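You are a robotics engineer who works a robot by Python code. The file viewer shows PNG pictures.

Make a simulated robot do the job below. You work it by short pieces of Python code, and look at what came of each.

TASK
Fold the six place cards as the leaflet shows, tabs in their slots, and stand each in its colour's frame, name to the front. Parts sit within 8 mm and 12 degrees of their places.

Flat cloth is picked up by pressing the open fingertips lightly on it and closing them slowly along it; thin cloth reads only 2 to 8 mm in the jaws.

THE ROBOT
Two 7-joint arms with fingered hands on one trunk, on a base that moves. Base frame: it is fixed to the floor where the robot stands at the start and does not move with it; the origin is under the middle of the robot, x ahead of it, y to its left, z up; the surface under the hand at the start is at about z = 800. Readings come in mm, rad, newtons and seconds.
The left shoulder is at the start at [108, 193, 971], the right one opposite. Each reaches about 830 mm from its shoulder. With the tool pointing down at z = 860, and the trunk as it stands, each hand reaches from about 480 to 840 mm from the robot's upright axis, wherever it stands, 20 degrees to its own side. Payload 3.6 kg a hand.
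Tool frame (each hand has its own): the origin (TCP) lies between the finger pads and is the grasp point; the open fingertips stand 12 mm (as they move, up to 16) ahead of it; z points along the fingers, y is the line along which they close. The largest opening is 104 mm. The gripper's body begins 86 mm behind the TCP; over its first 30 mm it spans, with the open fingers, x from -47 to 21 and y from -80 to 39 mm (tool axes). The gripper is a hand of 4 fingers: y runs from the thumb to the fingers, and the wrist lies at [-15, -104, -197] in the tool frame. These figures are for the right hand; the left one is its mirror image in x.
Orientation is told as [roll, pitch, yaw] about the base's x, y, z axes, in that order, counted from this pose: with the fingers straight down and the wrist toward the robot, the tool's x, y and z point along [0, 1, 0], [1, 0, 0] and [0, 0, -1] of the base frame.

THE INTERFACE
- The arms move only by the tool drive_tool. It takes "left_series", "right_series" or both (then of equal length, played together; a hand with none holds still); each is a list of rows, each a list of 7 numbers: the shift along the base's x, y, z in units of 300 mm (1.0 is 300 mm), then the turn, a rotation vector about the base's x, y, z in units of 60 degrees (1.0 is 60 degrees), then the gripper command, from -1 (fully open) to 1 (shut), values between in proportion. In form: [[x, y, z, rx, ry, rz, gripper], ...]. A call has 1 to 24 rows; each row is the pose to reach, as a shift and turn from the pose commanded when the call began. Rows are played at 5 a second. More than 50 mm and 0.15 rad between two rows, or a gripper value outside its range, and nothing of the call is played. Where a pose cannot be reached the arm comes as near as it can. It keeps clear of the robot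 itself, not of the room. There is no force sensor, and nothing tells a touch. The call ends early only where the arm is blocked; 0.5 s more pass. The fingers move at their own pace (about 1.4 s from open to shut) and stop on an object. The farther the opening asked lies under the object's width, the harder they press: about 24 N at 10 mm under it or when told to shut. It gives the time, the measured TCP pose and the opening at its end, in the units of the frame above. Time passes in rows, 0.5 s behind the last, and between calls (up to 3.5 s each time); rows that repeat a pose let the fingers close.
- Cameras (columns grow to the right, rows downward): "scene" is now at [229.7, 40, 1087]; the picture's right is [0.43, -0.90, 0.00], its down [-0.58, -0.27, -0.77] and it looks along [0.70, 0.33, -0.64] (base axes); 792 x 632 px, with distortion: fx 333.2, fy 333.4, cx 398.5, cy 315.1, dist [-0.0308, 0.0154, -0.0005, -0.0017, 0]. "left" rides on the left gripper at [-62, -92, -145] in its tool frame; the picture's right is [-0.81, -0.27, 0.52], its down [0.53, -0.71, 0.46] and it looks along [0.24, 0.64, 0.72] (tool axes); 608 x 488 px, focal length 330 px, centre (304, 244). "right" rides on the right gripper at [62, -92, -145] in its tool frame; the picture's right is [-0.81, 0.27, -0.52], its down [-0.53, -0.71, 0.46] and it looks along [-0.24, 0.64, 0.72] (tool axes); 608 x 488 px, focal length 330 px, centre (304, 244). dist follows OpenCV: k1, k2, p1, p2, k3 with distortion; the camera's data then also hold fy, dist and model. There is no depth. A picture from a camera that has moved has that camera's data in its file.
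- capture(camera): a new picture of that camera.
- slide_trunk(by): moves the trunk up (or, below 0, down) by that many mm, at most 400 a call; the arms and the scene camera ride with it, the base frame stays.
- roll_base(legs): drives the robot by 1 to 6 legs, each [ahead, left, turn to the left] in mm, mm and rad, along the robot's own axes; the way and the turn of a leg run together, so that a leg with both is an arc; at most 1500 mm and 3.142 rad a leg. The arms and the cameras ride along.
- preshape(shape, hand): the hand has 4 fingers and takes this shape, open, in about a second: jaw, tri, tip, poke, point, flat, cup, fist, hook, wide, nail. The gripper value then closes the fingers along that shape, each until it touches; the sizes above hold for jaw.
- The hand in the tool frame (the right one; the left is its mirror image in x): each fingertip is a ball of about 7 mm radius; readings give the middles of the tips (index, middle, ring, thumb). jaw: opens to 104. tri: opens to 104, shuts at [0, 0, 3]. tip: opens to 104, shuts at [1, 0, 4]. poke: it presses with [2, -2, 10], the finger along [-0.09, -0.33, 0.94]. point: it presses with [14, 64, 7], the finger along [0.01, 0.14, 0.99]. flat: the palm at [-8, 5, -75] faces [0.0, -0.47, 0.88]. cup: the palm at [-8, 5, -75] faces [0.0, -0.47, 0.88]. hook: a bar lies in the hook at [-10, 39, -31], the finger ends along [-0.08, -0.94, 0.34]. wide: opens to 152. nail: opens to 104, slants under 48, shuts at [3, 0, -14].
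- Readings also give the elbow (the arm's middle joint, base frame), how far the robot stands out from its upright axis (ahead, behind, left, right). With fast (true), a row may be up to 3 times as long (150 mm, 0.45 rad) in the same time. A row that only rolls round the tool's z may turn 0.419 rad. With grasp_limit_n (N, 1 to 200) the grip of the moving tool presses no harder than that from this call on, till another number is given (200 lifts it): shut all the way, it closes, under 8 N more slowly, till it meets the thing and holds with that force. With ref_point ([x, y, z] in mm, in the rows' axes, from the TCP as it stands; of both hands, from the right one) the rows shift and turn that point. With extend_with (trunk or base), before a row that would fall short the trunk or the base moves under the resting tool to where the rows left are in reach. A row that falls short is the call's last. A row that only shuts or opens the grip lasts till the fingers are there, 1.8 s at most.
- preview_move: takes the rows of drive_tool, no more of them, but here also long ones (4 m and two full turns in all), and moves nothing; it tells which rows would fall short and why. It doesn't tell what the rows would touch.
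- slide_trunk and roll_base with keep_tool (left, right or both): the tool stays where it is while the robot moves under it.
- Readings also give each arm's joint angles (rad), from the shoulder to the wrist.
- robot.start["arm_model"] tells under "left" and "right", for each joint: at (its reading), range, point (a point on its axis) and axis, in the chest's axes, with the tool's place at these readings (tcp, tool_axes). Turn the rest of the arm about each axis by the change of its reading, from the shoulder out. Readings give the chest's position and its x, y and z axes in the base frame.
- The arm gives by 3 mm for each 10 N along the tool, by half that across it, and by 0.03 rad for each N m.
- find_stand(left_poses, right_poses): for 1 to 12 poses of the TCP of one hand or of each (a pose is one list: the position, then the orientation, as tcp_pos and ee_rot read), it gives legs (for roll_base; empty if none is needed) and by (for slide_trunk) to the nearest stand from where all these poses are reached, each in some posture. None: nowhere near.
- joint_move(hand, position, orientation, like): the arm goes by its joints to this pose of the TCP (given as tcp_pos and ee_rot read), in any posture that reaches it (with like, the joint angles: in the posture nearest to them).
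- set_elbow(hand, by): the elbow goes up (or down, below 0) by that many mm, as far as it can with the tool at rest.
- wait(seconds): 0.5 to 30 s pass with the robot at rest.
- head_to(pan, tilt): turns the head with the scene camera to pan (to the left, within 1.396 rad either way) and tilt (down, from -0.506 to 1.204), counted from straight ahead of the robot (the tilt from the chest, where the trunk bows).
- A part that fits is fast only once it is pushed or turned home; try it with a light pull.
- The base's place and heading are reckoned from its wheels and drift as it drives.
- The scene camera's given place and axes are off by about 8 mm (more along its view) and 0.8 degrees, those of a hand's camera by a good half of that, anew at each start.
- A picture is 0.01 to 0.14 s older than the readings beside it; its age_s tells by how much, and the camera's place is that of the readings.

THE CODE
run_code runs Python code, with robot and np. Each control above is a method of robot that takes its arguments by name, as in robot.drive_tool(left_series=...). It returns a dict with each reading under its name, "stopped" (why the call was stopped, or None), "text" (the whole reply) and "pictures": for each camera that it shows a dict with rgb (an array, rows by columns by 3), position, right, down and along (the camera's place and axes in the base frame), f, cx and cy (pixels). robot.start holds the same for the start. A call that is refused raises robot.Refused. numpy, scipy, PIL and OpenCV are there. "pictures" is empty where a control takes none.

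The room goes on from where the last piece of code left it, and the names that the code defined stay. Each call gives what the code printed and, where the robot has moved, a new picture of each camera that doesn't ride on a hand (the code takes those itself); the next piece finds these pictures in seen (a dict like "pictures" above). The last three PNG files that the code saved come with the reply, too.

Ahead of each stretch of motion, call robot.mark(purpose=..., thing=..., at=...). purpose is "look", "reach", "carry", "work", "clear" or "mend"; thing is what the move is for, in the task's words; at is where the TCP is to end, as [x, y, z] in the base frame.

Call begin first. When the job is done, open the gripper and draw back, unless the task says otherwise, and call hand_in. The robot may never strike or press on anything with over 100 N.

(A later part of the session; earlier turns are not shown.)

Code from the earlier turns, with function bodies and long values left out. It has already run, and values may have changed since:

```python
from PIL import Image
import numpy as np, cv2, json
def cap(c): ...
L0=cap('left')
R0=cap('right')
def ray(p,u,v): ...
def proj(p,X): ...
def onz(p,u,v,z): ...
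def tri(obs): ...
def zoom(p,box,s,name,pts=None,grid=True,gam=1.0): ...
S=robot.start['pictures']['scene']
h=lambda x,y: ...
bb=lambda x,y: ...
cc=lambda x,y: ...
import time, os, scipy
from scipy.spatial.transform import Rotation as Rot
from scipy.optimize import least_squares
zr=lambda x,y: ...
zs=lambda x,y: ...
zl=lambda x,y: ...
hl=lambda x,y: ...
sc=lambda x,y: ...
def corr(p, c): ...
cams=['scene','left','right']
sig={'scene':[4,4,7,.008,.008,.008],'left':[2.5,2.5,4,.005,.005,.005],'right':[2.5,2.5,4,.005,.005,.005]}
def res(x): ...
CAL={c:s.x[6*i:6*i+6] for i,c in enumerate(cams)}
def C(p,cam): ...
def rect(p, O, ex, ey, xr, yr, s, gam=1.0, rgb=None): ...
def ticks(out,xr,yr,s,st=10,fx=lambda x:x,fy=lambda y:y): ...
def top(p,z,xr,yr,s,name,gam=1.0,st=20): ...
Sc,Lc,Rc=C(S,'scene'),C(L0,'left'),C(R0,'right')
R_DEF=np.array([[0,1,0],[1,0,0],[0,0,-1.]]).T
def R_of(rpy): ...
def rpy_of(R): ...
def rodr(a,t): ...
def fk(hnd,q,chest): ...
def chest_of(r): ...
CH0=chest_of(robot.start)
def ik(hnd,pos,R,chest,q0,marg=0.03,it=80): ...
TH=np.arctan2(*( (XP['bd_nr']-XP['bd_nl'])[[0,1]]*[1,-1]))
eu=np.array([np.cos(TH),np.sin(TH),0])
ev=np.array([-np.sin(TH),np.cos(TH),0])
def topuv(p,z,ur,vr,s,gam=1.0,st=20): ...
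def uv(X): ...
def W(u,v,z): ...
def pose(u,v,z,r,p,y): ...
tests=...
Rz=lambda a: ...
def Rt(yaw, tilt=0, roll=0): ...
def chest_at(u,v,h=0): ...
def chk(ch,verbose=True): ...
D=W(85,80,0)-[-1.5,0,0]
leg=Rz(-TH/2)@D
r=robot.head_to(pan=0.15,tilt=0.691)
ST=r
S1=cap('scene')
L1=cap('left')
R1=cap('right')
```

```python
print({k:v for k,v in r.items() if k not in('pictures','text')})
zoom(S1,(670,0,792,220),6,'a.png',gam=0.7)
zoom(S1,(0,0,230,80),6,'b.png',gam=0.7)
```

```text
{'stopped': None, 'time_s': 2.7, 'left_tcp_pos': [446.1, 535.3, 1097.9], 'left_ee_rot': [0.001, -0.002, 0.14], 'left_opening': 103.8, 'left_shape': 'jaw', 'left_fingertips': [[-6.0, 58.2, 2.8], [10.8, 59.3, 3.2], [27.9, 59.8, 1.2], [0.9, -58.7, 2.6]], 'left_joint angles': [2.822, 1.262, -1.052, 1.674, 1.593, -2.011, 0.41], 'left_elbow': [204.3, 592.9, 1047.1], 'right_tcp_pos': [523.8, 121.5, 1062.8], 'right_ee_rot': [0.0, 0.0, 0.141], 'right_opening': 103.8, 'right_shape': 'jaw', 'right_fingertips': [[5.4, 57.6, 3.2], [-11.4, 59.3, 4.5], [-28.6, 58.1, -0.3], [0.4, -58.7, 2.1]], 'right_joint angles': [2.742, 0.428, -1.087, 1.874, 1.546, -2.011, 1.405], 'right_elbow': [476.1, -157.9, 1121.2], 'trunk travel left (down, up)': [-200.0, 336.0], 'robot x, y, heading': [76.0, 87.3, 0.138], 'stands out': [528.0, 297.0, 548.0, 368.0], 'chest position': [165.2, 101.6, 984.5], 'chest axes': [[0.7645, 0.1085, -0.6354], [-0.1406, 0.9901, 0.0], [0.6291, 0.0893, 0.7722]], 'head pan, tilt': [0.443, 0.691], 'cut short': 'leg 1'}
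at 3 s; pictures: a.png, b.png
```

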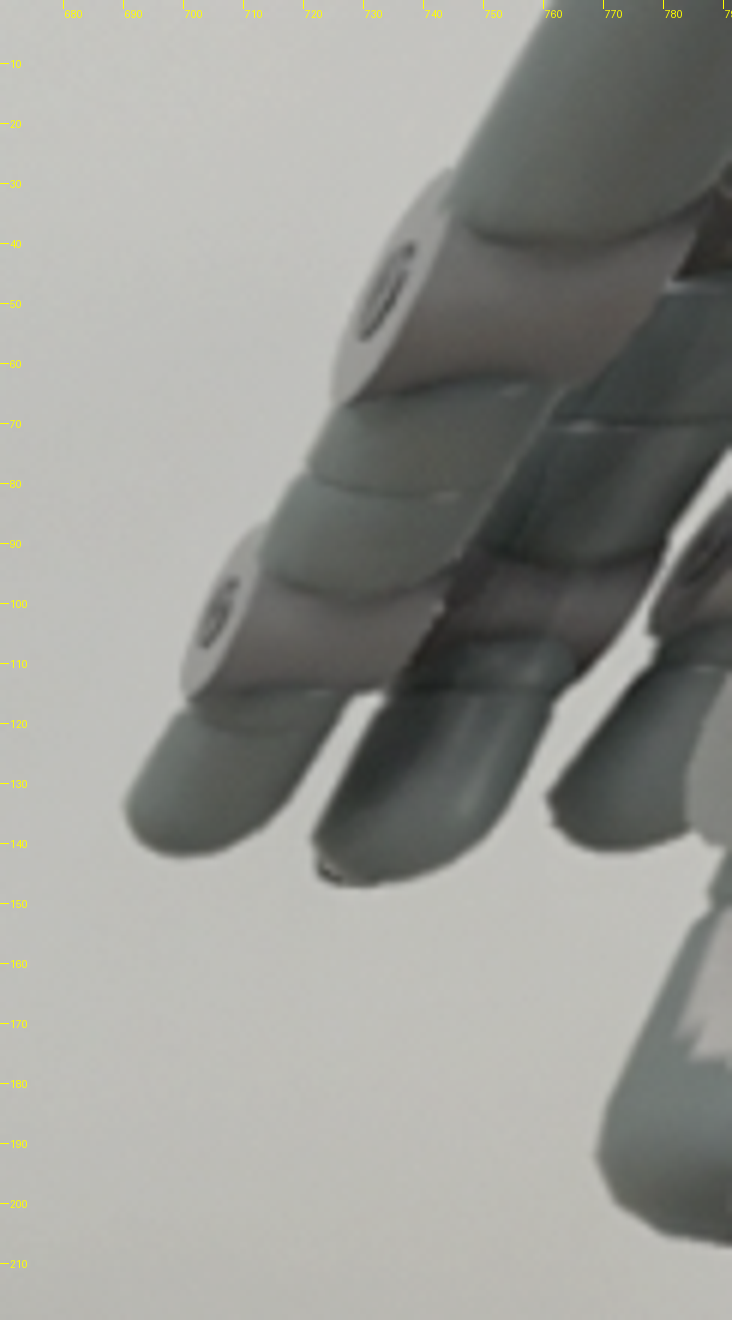

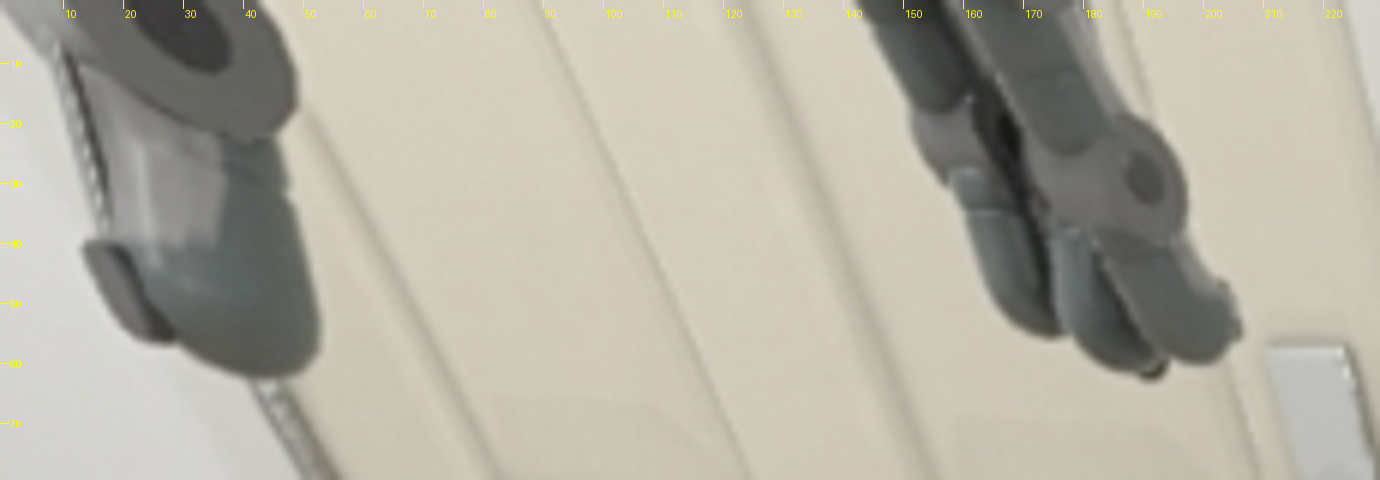

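```python
from scipy.spatial.transform import Slerp
from scipy.interpolate import PchipInterpolator
RT=Rz(TH)
CMD={};GR={'left':-1.,'right':-1.};LOG=[]
def sync(r,hands=('left','right')):
    for h in hands: CMD[h]=(np.array(r[h+'_tcp_pos'],float),R_of(r[h+'_ee_rot']))
sync(ST)
def meas(h,r=None):
    r=r or ST
    return RT.T@np.array(r[h+'_tcp_pos']),RT.T@R_of(r[h+'_ee_rot'])
def cur(h): return RT.T@CMD[h][0],RT.T@CMD[h][1]
def tips(h,r=None):
    r=r or ST;p,R=meas(h,r);return p+np.array(r[h+'_fingertips'])@R.T
def maxopen(h): return 152. if ST[h+'_shape']=='wide' else 104.
def gval(h,op): return float(np.clip(1-2*op/maxopen(h),-1,1))
def rows_of(h,poses):
    p0,R0_=CMD[h];out=[]
    for p,R,g in poses:
        out.append([float(x) for x in list((RT@p-p0)/300)+list(Rot.from_matrix(RT@R@R0_.T).as_rotvec()/np.radians(60))+[g]])
    return out
def show(r=None,hands=('left','right')):
    r=r or ST
    for h in hands:
        p,R=meas(h,r);pc,Rc_=cur(h)
        print(h,'tcp',p.round(1),'err',(p-pc).round(1),'rot err',np.degrees(Rot.from_matrix(R@Rc_.T).as_rotvec()).round(1),'open',r[h+'_opening'],r[h+'_shape'],'elbow',(RT.T@r[h+'_elbow']).round(),'q',np.round(r[h+'_joint angles'],2))
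        print('   tips',tips(h,r).round(1).tolist(),' tool',r[h+'_fingertips'])
def play(left=None,right=None,quiet=False,**kw):
    global ST
    P={h:list(s) for h,s in (('left',left),('right',right)) if s is not None}
    n=max(len(s) for s in P.values())
    for s in P.values(): s+= [s[-1]]*(n-len(s))
    for i in range(0,n,24):
        a={h+'_series':rows_of(h,s[i:i+24]) for h,s in P.items()}
        r=robot.drive_tool(**a,**kw);ST=r;LOG.append(r['text'])
        for h,s in P.items():
            p,R,g=s[i:i+24][-1];CMD[h]=(RT@p,RT@R);GR[h]=g
        extra={k:v for k,v in r.items() if k not in robot.start and k!='pictures'}
        if r['stopped'] or extra:
            print('STOPPED/EXTRA',r['stopped'],extra)
            if r['stopped']: show(r);raise RuntimeError('stopped')
    if not quiet: show(r,tuple(P))
    return r
def path(h,wps,vmax=42,wmax=0.13,n=None,start=None,ease=True):
    # smooth path through waypoints (p,R,g) from the commanded pose
    s0=start or (*cur(h),GR[h]);Wp=[s0]+[(np.array(p,float),R,g) for p,R,g in wps]
    Pp=np.array([w[0] for w in Wp]);Rs=Rot.from_matrix(np.array([w[1] for w in Wp]));G=np.array([w[2] for w in Wp])
    d=[max(np.linalg.norm(Pp[i+1]-Pp[i])/vmax,(Rs[i+1]*Rs[i].inv()).magnitude()/wmax,abs(G[i+1]-G[i])/0.45,0.2) for i in range(len(Wp)-1)]
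    t=np.r_[0,np.cumsum(d)]
    fp=PchipInterpolator(t,Pp,axis=0) if len(t)>2 else (lambda x:Pp[0]+np.outer(x/t[-1],Pp[1]-Pp[0]))
    sl=Slerp(t,Rs);N=n or max(1,int(np.ceil(t[-1]*(1.15 if ease else 1))))
    while True:
        x=np.arange(1,N+1)/N
        if ease: x=0.6*x+0.4*(3*x*x-2*x**3)
        tt=np.clip(x*t[-1],0,t[-1]);pp=fp(tt);rr=sl(tt);gg=np.interp(tt,t,G)
        allp=np.vstack([Pp[:1],pp]);allr=Rot.concatenate([Rs[0:1],rr])
        if np.linalg.norm(np.diff(allp,axis=0),axis=1).max()<49 and (allr[1:]*allr[:-1].inv()).magnitude().max()<0.147: break
        N+=1
    return [(pp[i],rr[i].as_matrix(),float(gg[i])) for i in range(N)]
def preview(left=None,right=None):
    a={h+'_series':rows_of(h,s[:24]) for h,s in (('left',left),('right',right)) if s is not None}
    print(robot.preview_move(**a)['text'])
VIEWS={'S0':dict(p=S,cam='scene',stand=0),'L0':dict(p=L0,cam='left',stand=0),'R0':dict(p=R0,cam='right',stand=0),
       'S1':dict(p=S1,cam='scene',stand=1,r=ST),'L1':dict(p=L1,cam='left',stand=1,r=ST),'R1':dict(p=R1,cam='right',stand=1,r=ST)}
STAND=1;NV=[2]
def snap(cams=('scene','left','right')):
    out={}
    for c in cams:
        n=c[0].upper()+str(NV[0]);VIEWS[n]=dict(p=cap(c),cam=c,stand=STAND,r={k:v for k,v in ST.items() if k!='pictures'});out[c]=n
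    NV[0]+=1;print(out);return out
robot.mark(purpose='reach',thing='blue place card',at=list(W(649,20,885)))
ST=robot.preshape(shape='tri',hand='right')
s=path('right',[((649,20,885),Rt(33.4),gval('right',88))])
preview(right=s);play(right=s)
robot.mark(purpose='look',thing='place cards and frames',at=ST['right_tcp_pos'])
r=robot.head_to(pan=0.12,tilt=0.691);print({k:v for k,v in r.items() if k not in robot.start},r['head pan, tilt']);ST=r
v=snap()
Image.fromarray(VIEWS[v['right']]['p']['rgb']).resize((1216,976),Image.BICUBIC).save('a.png')
```

```text
every row is in reach
right fingertips at the last pose, as now bent (base frame): [[678.0, 158.0, 882.0], [690.0, 146.0, 881.0], [651.0, 89.0, 936.0], [596.0, 74.0, 883.0]]
STOPPED/EXTRA None {"right joints allow a turn about the tool's z of": [2.967, -2.094]}
right tcp [650.5  18.1 884.3] err [ 1.5 -1.9 -0.7] rot err [-0.1 -0.1  0.1] open 91.8 tri elbow [ 449. -296.  987.] q [ 2.3   0.7  -1.25  1.89  1.34 -1.36  0.61]
   tips [[685.8, 51.9, 878.2], [698.0, 38.8, 880.7], [657.8, -6.6, 939.4], [607.0, -10.8, 881.3]]  tool [[8.8, 48.1, 6.1], [-8.9, 51.0, 3.7], [-24.8, -7.5, -55.0], [-0.1, -52.2, 2.9]]
{} [0.119, 0.691]
{'scene': 'S2', 'left': 'L2', 'right': 'R2'}
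at 7 s; pictures: scene, a.png
```

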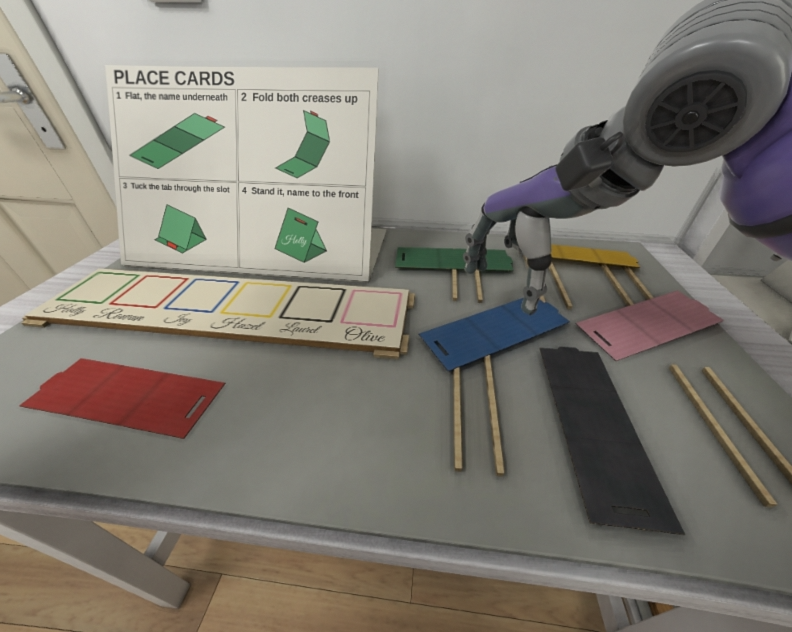

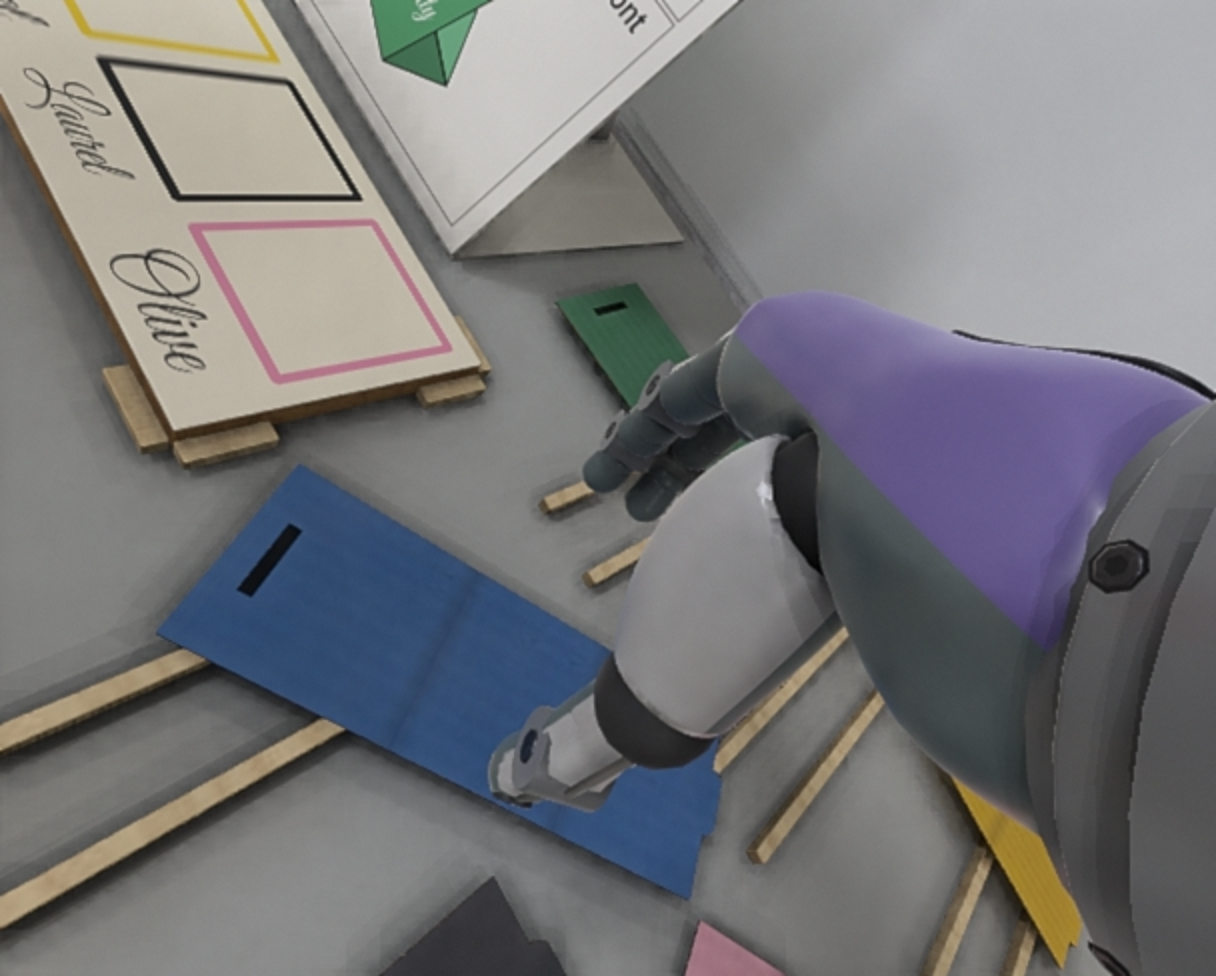

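```python
from scipy.ndimage import map_coordinates, gaussian_filter1d
OFF={0:np.zeros(3),1:np.zeros(3)}
def camT(n,cal=None,off=None):
    v=VIEWS[n];cal=cal or CAL;off=off or OFF
    q=corr(v['p'],cal[v['cam']]);o=off[v['stand']];M=Rz(o[2])@RT.T
    q['position']=M@q['position']+[o[0],o[1],0]
    for k in('right','down','along'):q[k]=M@q[k]
    return q
def pj(p,X):
    X=np.atleast_2d(X)-p['position'];z=X@p['along'];x=X@p['right']/z;y=X@p['down']/z
    if 'dist' in p:
        k1,k2,p1,p2,k3=p['dist'];r2=x*x+y*y;f=1+k1*r2+k2*r2*r2
        x,y=x*f+2*p1*x*y+p2*(r2+2*x*x),y*f+p1*(r2+2*y*y)+2*p2*x*y
    o=np.stack([p['f']*x+p['cx'],p.get('fy',p['f'])*y+p['cy']],1);o[z<5]=-1e4
    return o
DIM=dict(F=71.,B=59.5,K=57.5,T=5.,W=67.,s0=9.,s1=14.3,sw=27.)
def card_pts(c,loc,D=None):
    # c: centre of base top (3), rotvec(3), fold F, fold K (rad). loc: (s from B centre toward tab, t to the left, optional normal offset)
    D=D or DIM;loc=np.atleast_2d(np.array(loc,float));s=loc[:,0];hb=D['B']/2
    nz=loc[:,2] if loc.shape[1]>2 else np.zeros(len(s))
    x=np.clip(s,-hb,hb);z=np.zeros(len(s));k=np.maximum(s-hb,0);f=np.maximum(-s-hb,0)
    ang=np.where(s>hb,c[7],np.where(s<-hb,-c[6],0))
    x=x+k*np.cos(c[7])-f*np.cos(c[6])-nz*np.sin(ang);z=k*np.sin(c[7])+f*np.sin(c[6])+nz*np.cos(ang)
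    return np.stack([x,loc[:,1],z],1)@Rot.from_rotvec(c[3:6]).as_matrix().T+c[:3]
def card_edges(D=None):
    D=D or DIM;hb=D['B']/2;a=-hb-D['F'];b=hb+D['K'];w=D['W']/2;sw=D['sw']/2
    # (start,end,inward dir)
    E=[]
    for s0,s1 in((a,-hb),(-hb,hb),(hb,b)):
        E+=[((s0,w),(s1,w),(0,-1)),((s0,-w),(s1,-w),(0,1))]
    E+=[((a,-w),(a,w),(1,0)),((b,-w),(b,-13),(-1,0)),((b,13),(b,w),(-1,0)),((b+D['T'],-9),(b+D['T'],9),(-1,0))]
    return E
HUE={'blue':(70,100,150),'green':(70,125,85),'yellow':(175,145,50),'pink':(175,120,135),'red':(150,50,45),'black':(50,50,54)}
def like(col,name):
    c=np.array(col,float);c=c/(np.linalg.norm(c,axis=-1,keepdims=True)+1e-6)
    if name=='black': return (np.max(col,-1)<75)&(np.ptp(col,axis=-1)<14)
    h=np.array(HUE[name],float);h/=np.linalg.norm(h);g=np.ones(3)/3**.5
    hc=h-(h@g)*g;cc_=c-(c@g)[...,None]*g;n=np.linalg.norm(cc_,axis=-1)
    return (n>0.5*np.linalg.norm(hc))&((cc_@hc)/(n*np.linalg.norm(hc)+1e-9)>0.88)
def prof(rgb,P,N,ts):
    Q=P[:,None,:]+ts[None,:,None]*N[:,None,:]
    return np.stack([map_coordinates(rgb[...,k].astype(np.float32),[Q[...,1],Q[...,0]],order=1,mode='nearest') for k in range(3)],-1)
def loc_of(ei,fr,D=None):
    E=card_edges(D);A=np.array([e[0] for e in E]);B=np.array([e[1] for e in E])
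    return A[ei]+(B[ei]-A[ei])*fr[:,None]
def find_edges(p,c,name,rng=4,skip=()):
    E=card_edges();ei=[];fr=[]
    for i,e in enumerate(E):
        if i in skip: continue
        L=np.linalg.norm(np.subtract(e[1],e[0]));m=max(2,int(L/4));ei+=[i]*m;fr+=list(np.linspace(2.5/L,1-2.5/L,m))
    ei=np.array(ei);fr=np.array(fr);loc=loc_of(ei,fr);inw=np.array([E[i][2] for i in ei],float)
    P=pj(p,card_pts(c,loc));T=pj(p,card_pts(c,loc_of(ei,fr+1e-3)))-P;I=pj(p,card_pts(c,loc+inw*0.5))-P
    H,Wd=p['rgb'].shape[:2];ok=(P[:,0]>4)&(P[:,0]<Wd-5)&(P[:,1]>4)&(P[:,1]<H-5)
    T/=np.linalg.norm(T,axis=1)[:,None]+1e-12;N=np.stack([-T[:,1],T[:,0]],1);sg=(N*I).sum(1);N*=-np.sign(sg)[:,None];ok&=np.abs(sg)>0.06
    ts=np.arange(-rng-3,rng+3.01,0.25);pr=prof(p['rgb'],P,N,ts)
    g=np.linalg.norm(gaussian_filter1d(pr,2.0,axis=1,order=1),axis=-1)*4
    lk=like(pr,name);sc_=np.zeros_like(g);sc_[:,10:-10]=g[:,10:-10]*lk[:,2:-18]*(~lk[:,19:-1])
    pk=np.zeros_like(g,bool);pk[:,1:-1]=(g[:,1:-1]>=g[:,2:])&(g[:,1:-1]>g[:,:-2])
    sc_=sc_*pk*(np.abs(ts)<=rng)*np.exp(-0.5*(ts/(rng))**2);j=sc_.argmax(1);ar=np.arange(len(j));ok&=sc_[ar,j]>6
    j=np.clip(j,1,len(ts)-2);a,b,cc_=g[ar,j-1],g[ar,j],g[ar,j+1];t=ts[j]+0.25*0.5*(a-cc_)/np.minimum(a-2*b+cc_,-1e-6)
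    return ei[ok],fr[ok],(P+t[:,None]*N)[ok],N[ok]
def draw(n,box,s,name,cards=(),balls=(),pts=None,gam=0.8,ret=False,lines=()):
    from PIL import ImageDraw
    p=camT(n);rgb=(255*(p['rgb']/255.)**gam).astype(np.uint8);x0,y0,x1,y1=box
    im=Image.fromarray(rgb).crop(box).resize((int((x1-x0)*s),int((y1-y0)*s)),Image.BICUBIC);d=ImageDraw.Draw(im)
    T=lambda q:[((u-x0+.5)*s,(v-y0+.5)*s) for u,v in q]
    for c in cards:
        D=DIM;hb=D['B']/2;a=-hb-D['F'];w=D['W']/2;sw=D['sw']/2
        E=[e[:2] for e in card_edges()]+[((-hb,-w),(-hb,w)),((hb,-w),(hb,w)),((a+D['s0'],-sw),(a+D['s0'],sw)),((a+D['s1'],-sw),(a+D['s1'],sw))]
        for e in E: d.line(T(pj(p,card_pts(c,np.linspace(e[0],e[1],5)))),fill=(255,255,0))
    for l in lines: d.line(T(pj(p,np.array(l,float))),fill=(0,255,0))
    for b in balls:
        b=np.array(b,float);dv=b-p['position'];dv/=np.linalg.norm(dv);e1=np.cross(dv,[0,0,1.]);e1/=np.linalg.norm(e1);e2=np.cross(dv,e1);th=np.linspace(0,2*np.pi,25)
        d.line(T(pj(p,b+7*(np.outer(np.cos(th),e1)+np.outer(np.sin(th),e2)))),fill=(0,255,255))
    if pts is not None:
        for X,Y in T(pts): d.ellipse([X-1,Y-1,X+1,Y+1],fill=(255,0,255))
    if ret: return im
    im.save(name)
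def side(ims,name):
    H=max(i.size[1] for i in ims);o=Image.new('RGB',(sum(i.size[0] for i in ims),H));x=0
    for i in ims:o.paste(i,(x,0));x+=i.size[0]
    o.save(name)
def fit_card(c,name,views,free=range(6),rngs=(8,5,3,2),prior=None,skip=(),verbose=True):
    c=np.array(c,float);free=list(free);cams_={n:camT(n) for n in views};c0=c.copy()
    sg=np.array(prior if prior is not None else [20,20,20,.3,.3,.3,.5,.5])
    for rg in rngs:
        ob={n:find_edges(p,c,name,rg,skip) for n,p in cams_.items()}
        def f(x):
            cc_=c.copy();cc_[free]=x
            return np.concatenate([((pj(cams_[n],card_pts(cc_,loc_of(o[0],o[1])))-o[2])*o[3]).sum(1) for n,o in ob.items() if len(o[0])]+[0.5*(x-c0[free])/sg[free]])
        s=least_squares(f,c[free],loss='soft_l1',f_scale=0.4,x_scale=sg[free]);c[free]=s.x
    if verbose: print(name,c[:3].round(1),'rot',np.degrees(c[3:6]).round(1),'F,K',np.degrees(c[6:]).round(1),{n:len(o[0]) for n,o in ob.items()},'med res %.2f'%np.median(np.abs(s.fun)))
    return c
def mk(u,v,z,yaw,rx=0,ry=0): return np.r_[u,v,z,(Rot.from_euler('z',yaw,degrees=True)*Rot.from_euler('xy',[rx,ry],degrees=True)).as_rotvec(),0,0]
CARDS={'blue':mk(656,9.8,815,-56.5),'green':mk(823,63,815,-86),'black':mk(534,-66.7,814.5,0),'red':mk(505,419,806,86),'yellow':mk(867,-147,816,-98,-8),'pink':mk(694,-196,811,-62,8)}
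for k in CARDS: CARDS[k]=fit_card(CARDS[k],k,['S0','L0','R0'],rngs=(5,3,2))
for k in CARDS: fit_card(CARDS[k],k,['S1','L1','R1','S2','R2'])
side([draw('R2',(0,100,560,488),1.6,None,CARDS.values(),tips('right'),ret=True),draw('S2',(400,180,740,420),2.6,None,CARDS.values(),tips('right'),ret=True)],'a.png')
```

```text
blue [656.    9.8 814.8] rot [  0.6  -0.5 -56.8] F,K [0. 0.] {'S0': 117, 'L0': 119, 'R0': 120} med res 0.18
green [822.5  63.5 815.7] rot [  0.4  -0.  -85.8] F,K [0. 0.] {'S0': 117, 'L0': 113, 'R0': 116} med res 0.13
black [531.  -61.5 823.9] rot [-5.2  2.5 -0.5] F,K [0. 0.] {'S0': 94, 'L0': 6, 'R0': 66} med res 0.36
red [505.7 420.  806.1] rot [-1.  -2.1 86.2] F,K [0. 0.] {'S0': 119, 'L0': 102, 'R0': 0} med res 0.22
yellow [ 867.4 -147.5  814.9] rot [ -5.8   5.4 -97.8] F,K [0. 0.] {'S0': 84, 'L0': 85, 'R0': 118} med res 0.12
pink [ 693.2 -195.2  813.7] rot [  2.5  -3.8 -62.6] F,K [0. 0.] {'S0': 118, 'L0': 24, 'R0': 81} med res 0.13
blue [654.2   9.2 815.4] rot [  0.2   0.2 -56.6] F,K [0. 0.] {'S1': 117, 'L1': 0, 'R1': 111, 'S2': 110, 'R2': 104} med res 0.40
green [817.5  63.  817.5] rot [ -0.8  -0.8 -87.1] F,K [0. 0.] {'S1': 114, 'L1': 84, 'R1': 101, 'S2': 92, 'R2': 40} med res 0.48
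black [535.8 -67.7 809.7] rot [-9.   0.2  0.4] F,K [0. 0.] {'S1': 75, 'L1': 0, 'R1': 42, 'S2': 99, 'R2': 16} med res 0.61
red [501.7 412.3 812. ] rot [-0.4  0.3 85.7] F,K [0. 0.] {'S1': 118, 'L1': 87, 'R1': 0, 'S2': 118, 'R2': 0} med res 0.15
yellow [ 865.9 -149.5  812.3] rot [ -2.    0.9 -97.2] F,K [0. 0.] {'S1': 75, 'L1': 0, 'R1': 0, 'S2': 65, 'R2': 12} med res 0.25
pink [ 691.4 -194.9  813.8] rot [  2.5  -3.6 -62.5] F,K [0. 0.] {'S1': 39, 'L1': 0, 'R1': 52, 'S2': 117, 'R2': 11} med res 0.26
at 7 s; pictures: a.png
```

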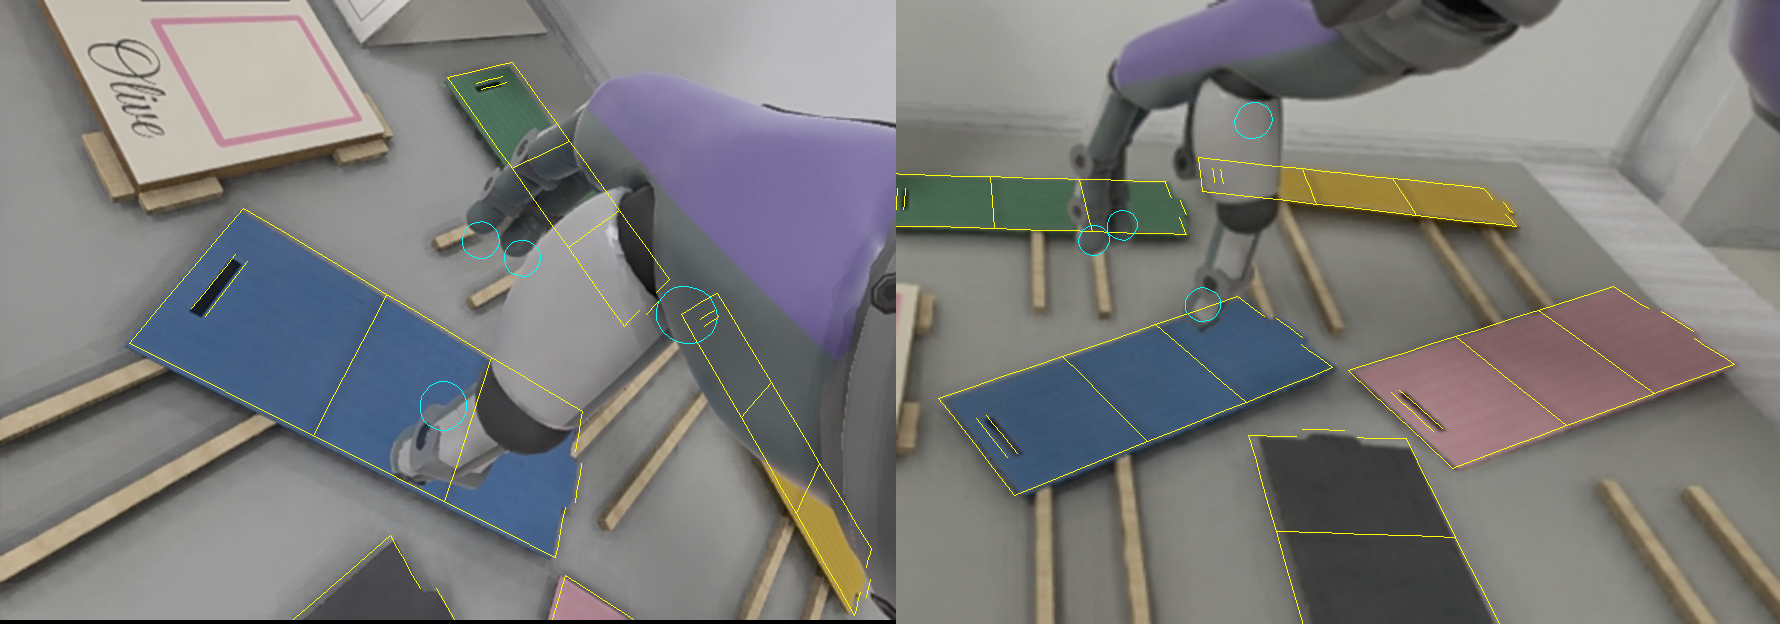

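```python
show()
r=robot.capture(camera='right');print(r['text'])
v=snap(('right','scene'))
side([draw('R2',(200,170,420,440),3,None,[],tips('right'),ret=True),draw(v['right'],(200,170,420,440),3,None,[],tips('right'),ret=True)],'a.png')
```

```text
left tcp [ 518.7  465.5 1097.9] err [0.  0.1 0. ] rot err [0. 0. 0.] open 103.8 jaw elbow [ 293.  557. 1044.] q [ 2.83  1.26 -1.05  1.67  1.59 -2.02  0.41]
   tips [[576.8, 459.2, 1095.2], [578.0, 476.0, 1094.8], [578.6, 493.1, 1096.8], [460.0, 466.6, 1095.2]]  tool [[-6.0, 58.2, 2.8], [10.8, 59.3, 3.2], [27.9, 59.8, 1.2], [0.9, -58.7, 2.6]]
right tcp [650.7  18.1 884.1] err [ 1.7 -1.9 -0.9] rot err [-0.1 -0.1  0.1] open 51.5 tri elbow [ 449. -296.  987.] q [ 2.3   0.7  -1.25  1.89  1.34 -1.36  0.61]
   tips [[677.5, 45.8, 877.9], [689.0, 32.2, 880.2], [659.4, -5.8, 948.1], [627.6, 3.9, 880.3]]  tool [[8.3, 37.6, 6.2], [-9.4, 39.7, 4.0], [-25.0, -5.9, -63.9], [0.9, -27.1, 3.8]]
taken
{'right': 'R3', 'scene': 'S3'}
at 7 s; pictures: a.png
```

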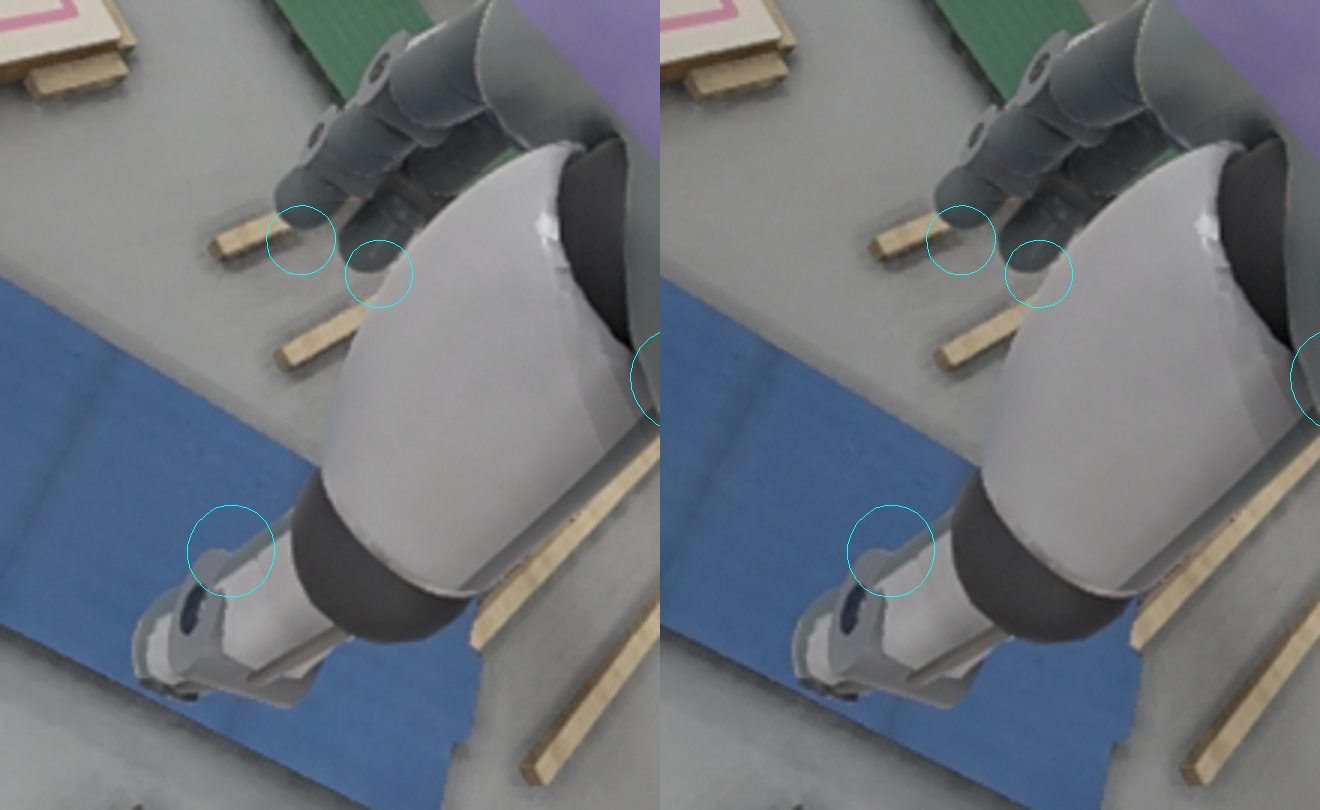

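```python
ST=robot.wait(seconds=0.5);show(hands=('right',))
v=snap(('right','scene'))
side([draw(v['right'],(200,170,420,440),3,None,[],tips('right'),ret=True),draw(v['scene'],(440,170,600,330),5,None,[],tips('right'),ret=True)],'a.png')
```

```text
right tcp [650.7  18.  884. ] err [ 1.7 -2.  -1. ] rot err [-0.1 -0.1  0.1] open 88.0 tri elbow [ 449. -296.  987.] q [ 2.3   0.7  -1.25  1.89  1.34 -1.36  0.61]
   tips [[689.5, 53.3, 880.7], [698.4, 39.0, 880.0], [658.2, -6.4, 939.4], [607.7, -10.8, 880.4]]  tool [[8.0, 51.8, 3.3], [-8.8, 51.3, 4.1], [-24.7, -7.2, -55.3], [-0.3, -51.8, 3.5]]
{'right': 'R4', 'scene': 'S4'}
at 8 s; pictures: scene, a.png
```

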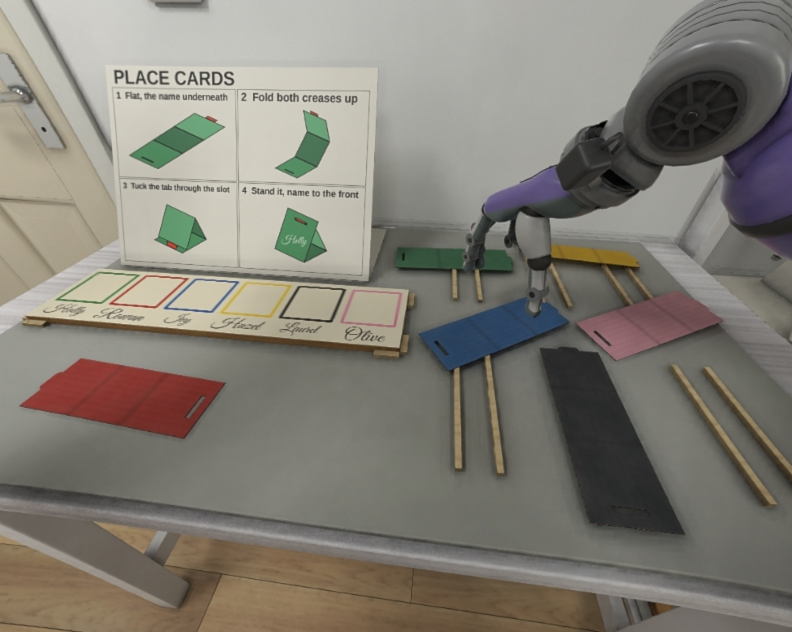

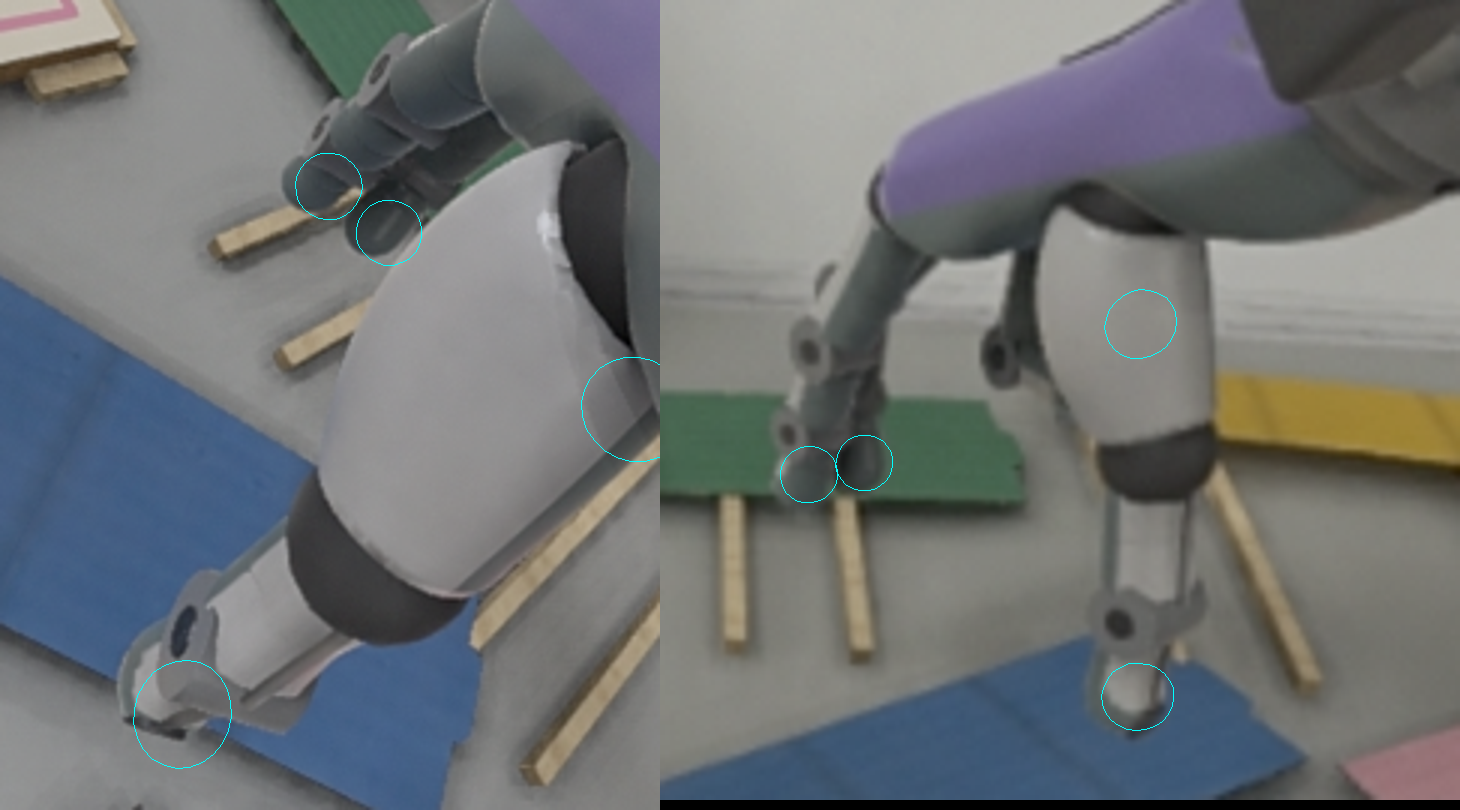

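```python
FR_NAMES=['pink','black','yellow','blue','red','green']
BOARD=np.array([670,177.5,818,0,0,0,82.6,67.8,70.5]) # first frame centre, rotvec, pitch, size v, size u (line middles)
def frame_pts(b,k,sd,fr):
    hu,hv=b[8]/2,b[7]/2;x=2*fr-1
    u=np.where(sd==0,-hu,np.where(sd==1,hu,x*hu));v=np.where(sd==2,-hv,np.where(sd==3,hv,x*hv))+k*b[6]
    return np.stack([u,v,0*u],1)@Rot.from_rotvec(b[3:6]).as_matrix().T+b[:3]
def find_frames(p,b,rng=3,ks=range(6)):
    k,sd,fr=[a.ravel() for a in np.meshgrid(list(ks),range(4),np.linspace(.15,.85,8),indexing='ij')]
    P=pj(p,frame_pts(b,k,sd,fr));T=pj(p,frame_pts(b,k,sd,fr+1e-3))-P;T/=np.linalg.norm(T,axis=1)[:,None]+1e-12;N=np.stack([-T[:,1],T[:,0]],1)
    H,Wd=p['rgb'].shape[:2];ok=(P[:,0]>6)&(P[:,0]<Wd-7)&(P[:,1]>6)&(P[:,1]<H-7)
    ts=np.arange(-rng-5,rng+5.01,.25);pr=prof(p['rgb'],P,N,ts).sum(-1)/3
    g=gaussian_filter1d(pr,4,axis=1,order=2)*16*(np.abs(ts)<=rng+.3);j=g.argmax(1);ar=np.arange(len(j))
    j=np.clip(j,14,len(ts)-15);ok&=(g[ar,j]>2.5)&(np.abs(ts[j])<rng)&(pr[ar,j-14]>125)&(pr[ar,j+14]>125)&(np.abs(pr[ar,j-14]-pr[ar,j+14])<25)
    a,b_,c_=g[ar,j-1],g[ar,j],g[ar,j+1];t=ts[j]+.125*(a-c_)/np.minimum(a-2*b_+c_,-1e-6)
    return k[ok],sd[ok],fr[ok],(P+t[:,None]*N)[ok],N[ok]
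_like=like
def like(col,name):
    if name=='black': return (np.max(col,-1)<68)&(np.ptp(col,axis=-1)<14)
    return _like(col,name)
CARDS['black']=fit_card(mk(534,-66.7,814.5,0),'black',['S0','R0'],free=[0,1,5],rngs=(3,2,2))
TIPOBS=[('R4','right',0,200+312/3-.5,170+183/3-.5,1.),('R4','right',1,200+377/3-.5,170+226/3-.5,1.),('R4','right',3,200+168/3-.5,170+690/3-.5,3.),
        ('S4','right',0,440+142/5-.5,170+482/5-.5,1.),('S4','right',1,440+200/5-.5,170+468/5-.5,1.),('S4','right',3,440+468/5-.5,170+700/5-.5,1.)]
def BA(vc,vb,rng=3,stands=(0,),report=True):
    # vc: {card:[views]} in which that card lay at CARDS0[card]; vb: views with the board
    global BOARD
    cs=list(vc);allv=sorted(set(vb)|{n for l in vc.values() for n in l}|{t[0] for t in TIPOBS})
    P={n:camT(n) for n in allv}
    oe={(k,n):find_edges(P[n],CARDS0[k],k,rng) for k in cs for n in vc[k]};oe={k:o for k,o in oe.items() if len(o[0])>8}
    of={n:find_frames(P[n],BOARD,rng) for n in vb}
    nv=len(allv);ns=len(stands)
    x0=np.r_[np.concatenate([CAL[c] for c in cams]),np.concatenate([OFF[s] for s in stands]),BOARD,DIM['W'],DIM['F'],DIM['K'],np.concatenate([CARDS0[k][:6] for k in cs]),np.zeros(6*nv)]
    def un(x):
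        cal={c:x[6*i:6*i+6] for i,c in enumerate(cams)};off=dict(OFF);i=18
        for s_ in stands: off[s_]=x[i:i+3];i+=3
        b=x[i:i+9];i+=9;D=dict(DIM,W=x[i],F=x[i+1],K=x[i+2]);i+=3
        cd={k:np.r_[x[i+6*j:i+6*j+6],0,0] for j,k in enumerate(cs)};i+=6*len(cs)
        return cal,off,b,D,cd,x[i:].reshape(-1,6)
    def f(x):
        cal,off,b,D,cd,dv=un(x);Q={n:corr(camT(n,cal,off),dv[i]) for i,n in enumerate(allv)};r=[]
        for (k,n),o in oe.items(): r.append(((pj(Q[n],card_pts(cd[k],loc_of(o[0],o[1],D),D))-o[2])*o[3]).sum(1)/(1.6 if k=='black' else 1.0))
        for n,o in of.items(): r.append(((pj(Q[n],frame_pts(b,*o[:3]))-o[3])*o[4]).sum(1)/0.5)
        r=np.concatenate(r);r=np.sign(r)*np.sqrt(2*0.25*(np.sqrt(1+r*r/0.25)-1));r=[r]
        for n,h,i,u,v_,sg in TIPOBS: r.append((pj(Q[n],tips(h,VIEWS[n]['r'])[i])[0]-[u,v_])/sg)
        for c in cams: r.append(cal[c]/sig[c])
        for s_ in stands: r.append(off[s_]/[8,8,.01])
        r.append((dv/[.3,.3,.3,.001,.001,.001]).ravel());r.append(b[3:5]/.001);r.append([(D['F']-D['K']-13.5)/.2])
        for k in cs:
            if k in('blue','green','black','red'): r.append(Rot.from_rotvec(cd[k][3:6]).as_matrix()[:2,2]/.003)
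        return np.concatenate(r)
    s=least_squares(f,x0,x_scale='jac',max_nfev=15)
    cal,off,b,D,cd,dv=un(s.x);CAL.update(cal);OFF.update(off);BOARD=b;DIM.update(D);CARDS0.update(cd)
    if report:
        cov=np.linalg.pinv(s.jac.T@s.jac);print('sd cams',np.sqrt(np.diag(cov))[:18],'board',np.sqrt(np.diag(cov))[18+3*ns:21+3*ns])
        print(CAL,OFF,BOARD,DIM);print({n:len(o[0]) for n,o in of.items()},'med',np.median(np.abs(s.fun)))
        for k in cs: print(k,cd[k][:3].round(1),np.degrees(cd[k][3:6]).round(1))
        print('per view',dict(zip(allv,np.abs(dv/[.3,.3,.3,.001,.001,.001]).max(1).round(1))))
CARDS0={k:c.copy() for k,c in CARDS.items()}
V0=['S0','L0','R0','S1','L1','R1','S4','R4']
t=time.time()
BA({k:V0 for k in CARDS0},V0,rng=5,report=False);BA({k:V0 for k in CARDS0},V0,rng=3,report=False);BA({k:V0 for k in CARDS0},V0,rng=2);print(time.time()-t)
side([draw('R4',(0,100,560,488),1.6,None,CARDS0.values(),tips('right'),ret=True),draw('S4',(400,180,740,420),2.6,None,CARDS0.values(),tips('right'),ret=True)],'a.png')
```

```text
black [533.8 -66.5 814.5] rot [0.  0.  0.4] F,K [0. 0.] {'S0': 96, 'R0': 115} med res 0.27
sd cams [0.787 0.717 0.96  0.001 0.002 0.002 1.134 0.822 1.044 0.002 0.002 0.002 0.561 0.525 0.96  0.002 0.002 0.002] board [0.743 0.419 0.862]
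{'scene': array([-10.999,  -5.711, -10.924,   0.006,  -0.001,  -0.004]), 'left': array([-0.401,  0.388, -4.275,  0.001, -0.001, -0.   ]), 'right': array([ 3.838,  3.26 ,  0.255, -0.001,  0.008, -0.007])} {0: array([-1.474,  0.005, -0.002]), 1: array([0., 0., 0.])} [667.787 175.226 820.01   -0.001   0.      0.001  81.878  68.159  71.934] {'F': np.float64(72.23329879896389), 'B': 59.5, 'K': np.float64(58.733319445085755), 'T': 5.0, 'W': np.float64(68.19239896455801), 's0': 9.0, 's1': 14.3, 'sw': 27.0}
{'S0': 106, 'L0': 137, 'R0': 24, 'S1': 160, 'L1': 173, 'R1': 80, 'S4': 183, 'R4': 60} med 0.11468757294422516
blue [653.7   6.1 816.2] [ -0.    0.1 -56.7]
green [822.6  59.9 816.1] [  0.    0.  -85.9]
black [530.2 -70.  816.3] [-0.1 -0.1  0.1]
red [501.8 418.4 808.6] [-0.  -0.3 86. ]
yellow [ 868.8 -154.   815.1] [ -5.7   5.2 -97.4]
pink [ 691.2 -200.9  815.1] [  1.9  -3.4 -62.7]
per view {'L0': np.float64(1.1), 'L1': np.float64(1.1), 'R0': np.float64(0.6), 'R1': np.float64(0.8), 'R4': np.float64(0.4), 'S0': np.float64(0.7), 'S1': np.float64(0.5), 'S4': np.float64(0.5)}
51.14267635345459
at 8 s; pictures: a.png
```

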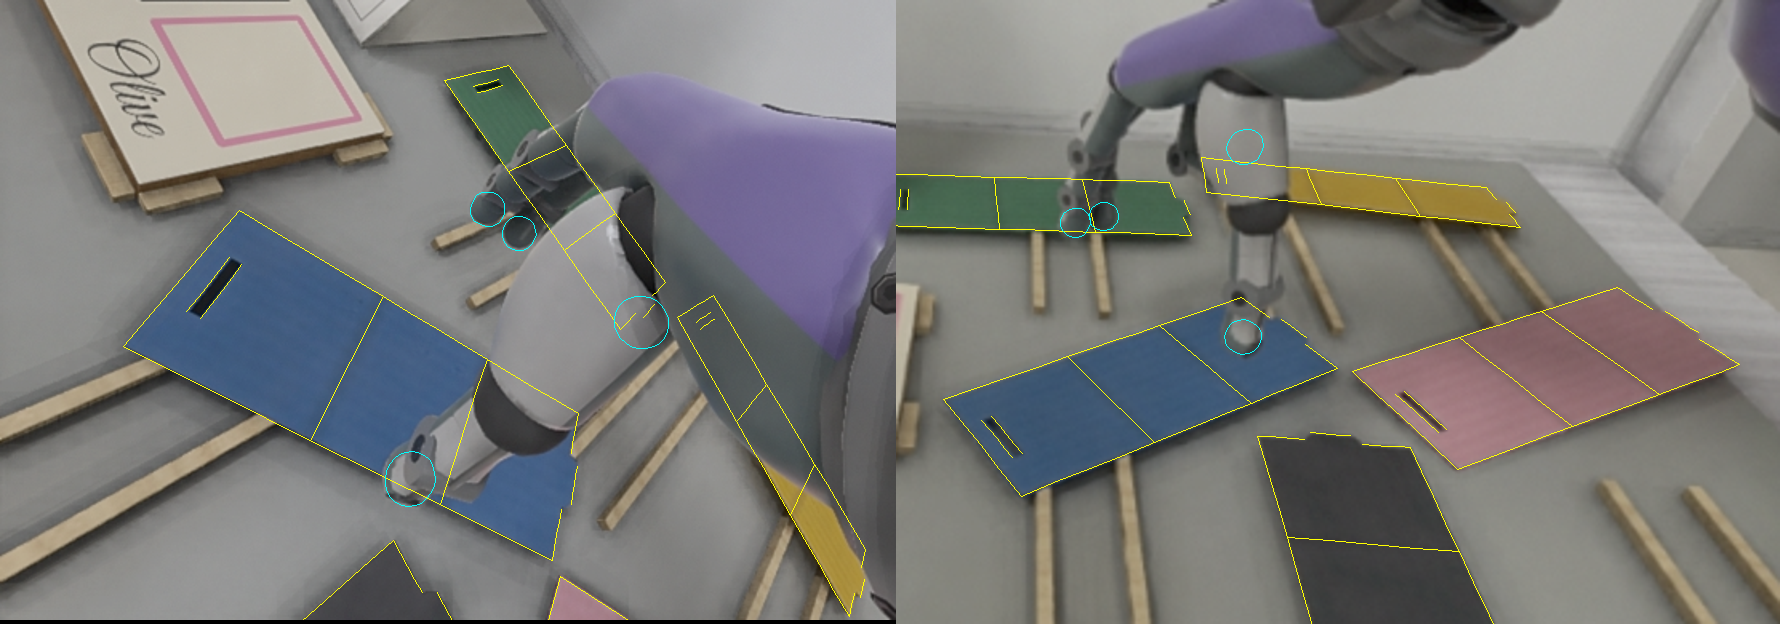

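```python
DIM.update(B=60.,F=72.,K=58.5,W=68.2,s1=14.5)
def topv(n,z,ur,vr,s,gam=0.8,st=10):
    out=rect(camT(n),[0,0,z],[0,-1,0],[1,0,0],(-vr[1],-vr[0]),ur,s,gam)
    return Image.fromarray(ticks(out,(-vr[1],-vr[0]),ur,s,st,fx=lambda x:-x))
side([topv(n,815,(560,770),(-10,140),4) for n in ('S4','R4','R0')],'a.png')
side([topv(n,815,(430,770),(-240,-30),3) for n in ('S4','R0')],'b.png')
```

```text
at 8 s; pictures: a.png, b.png
```

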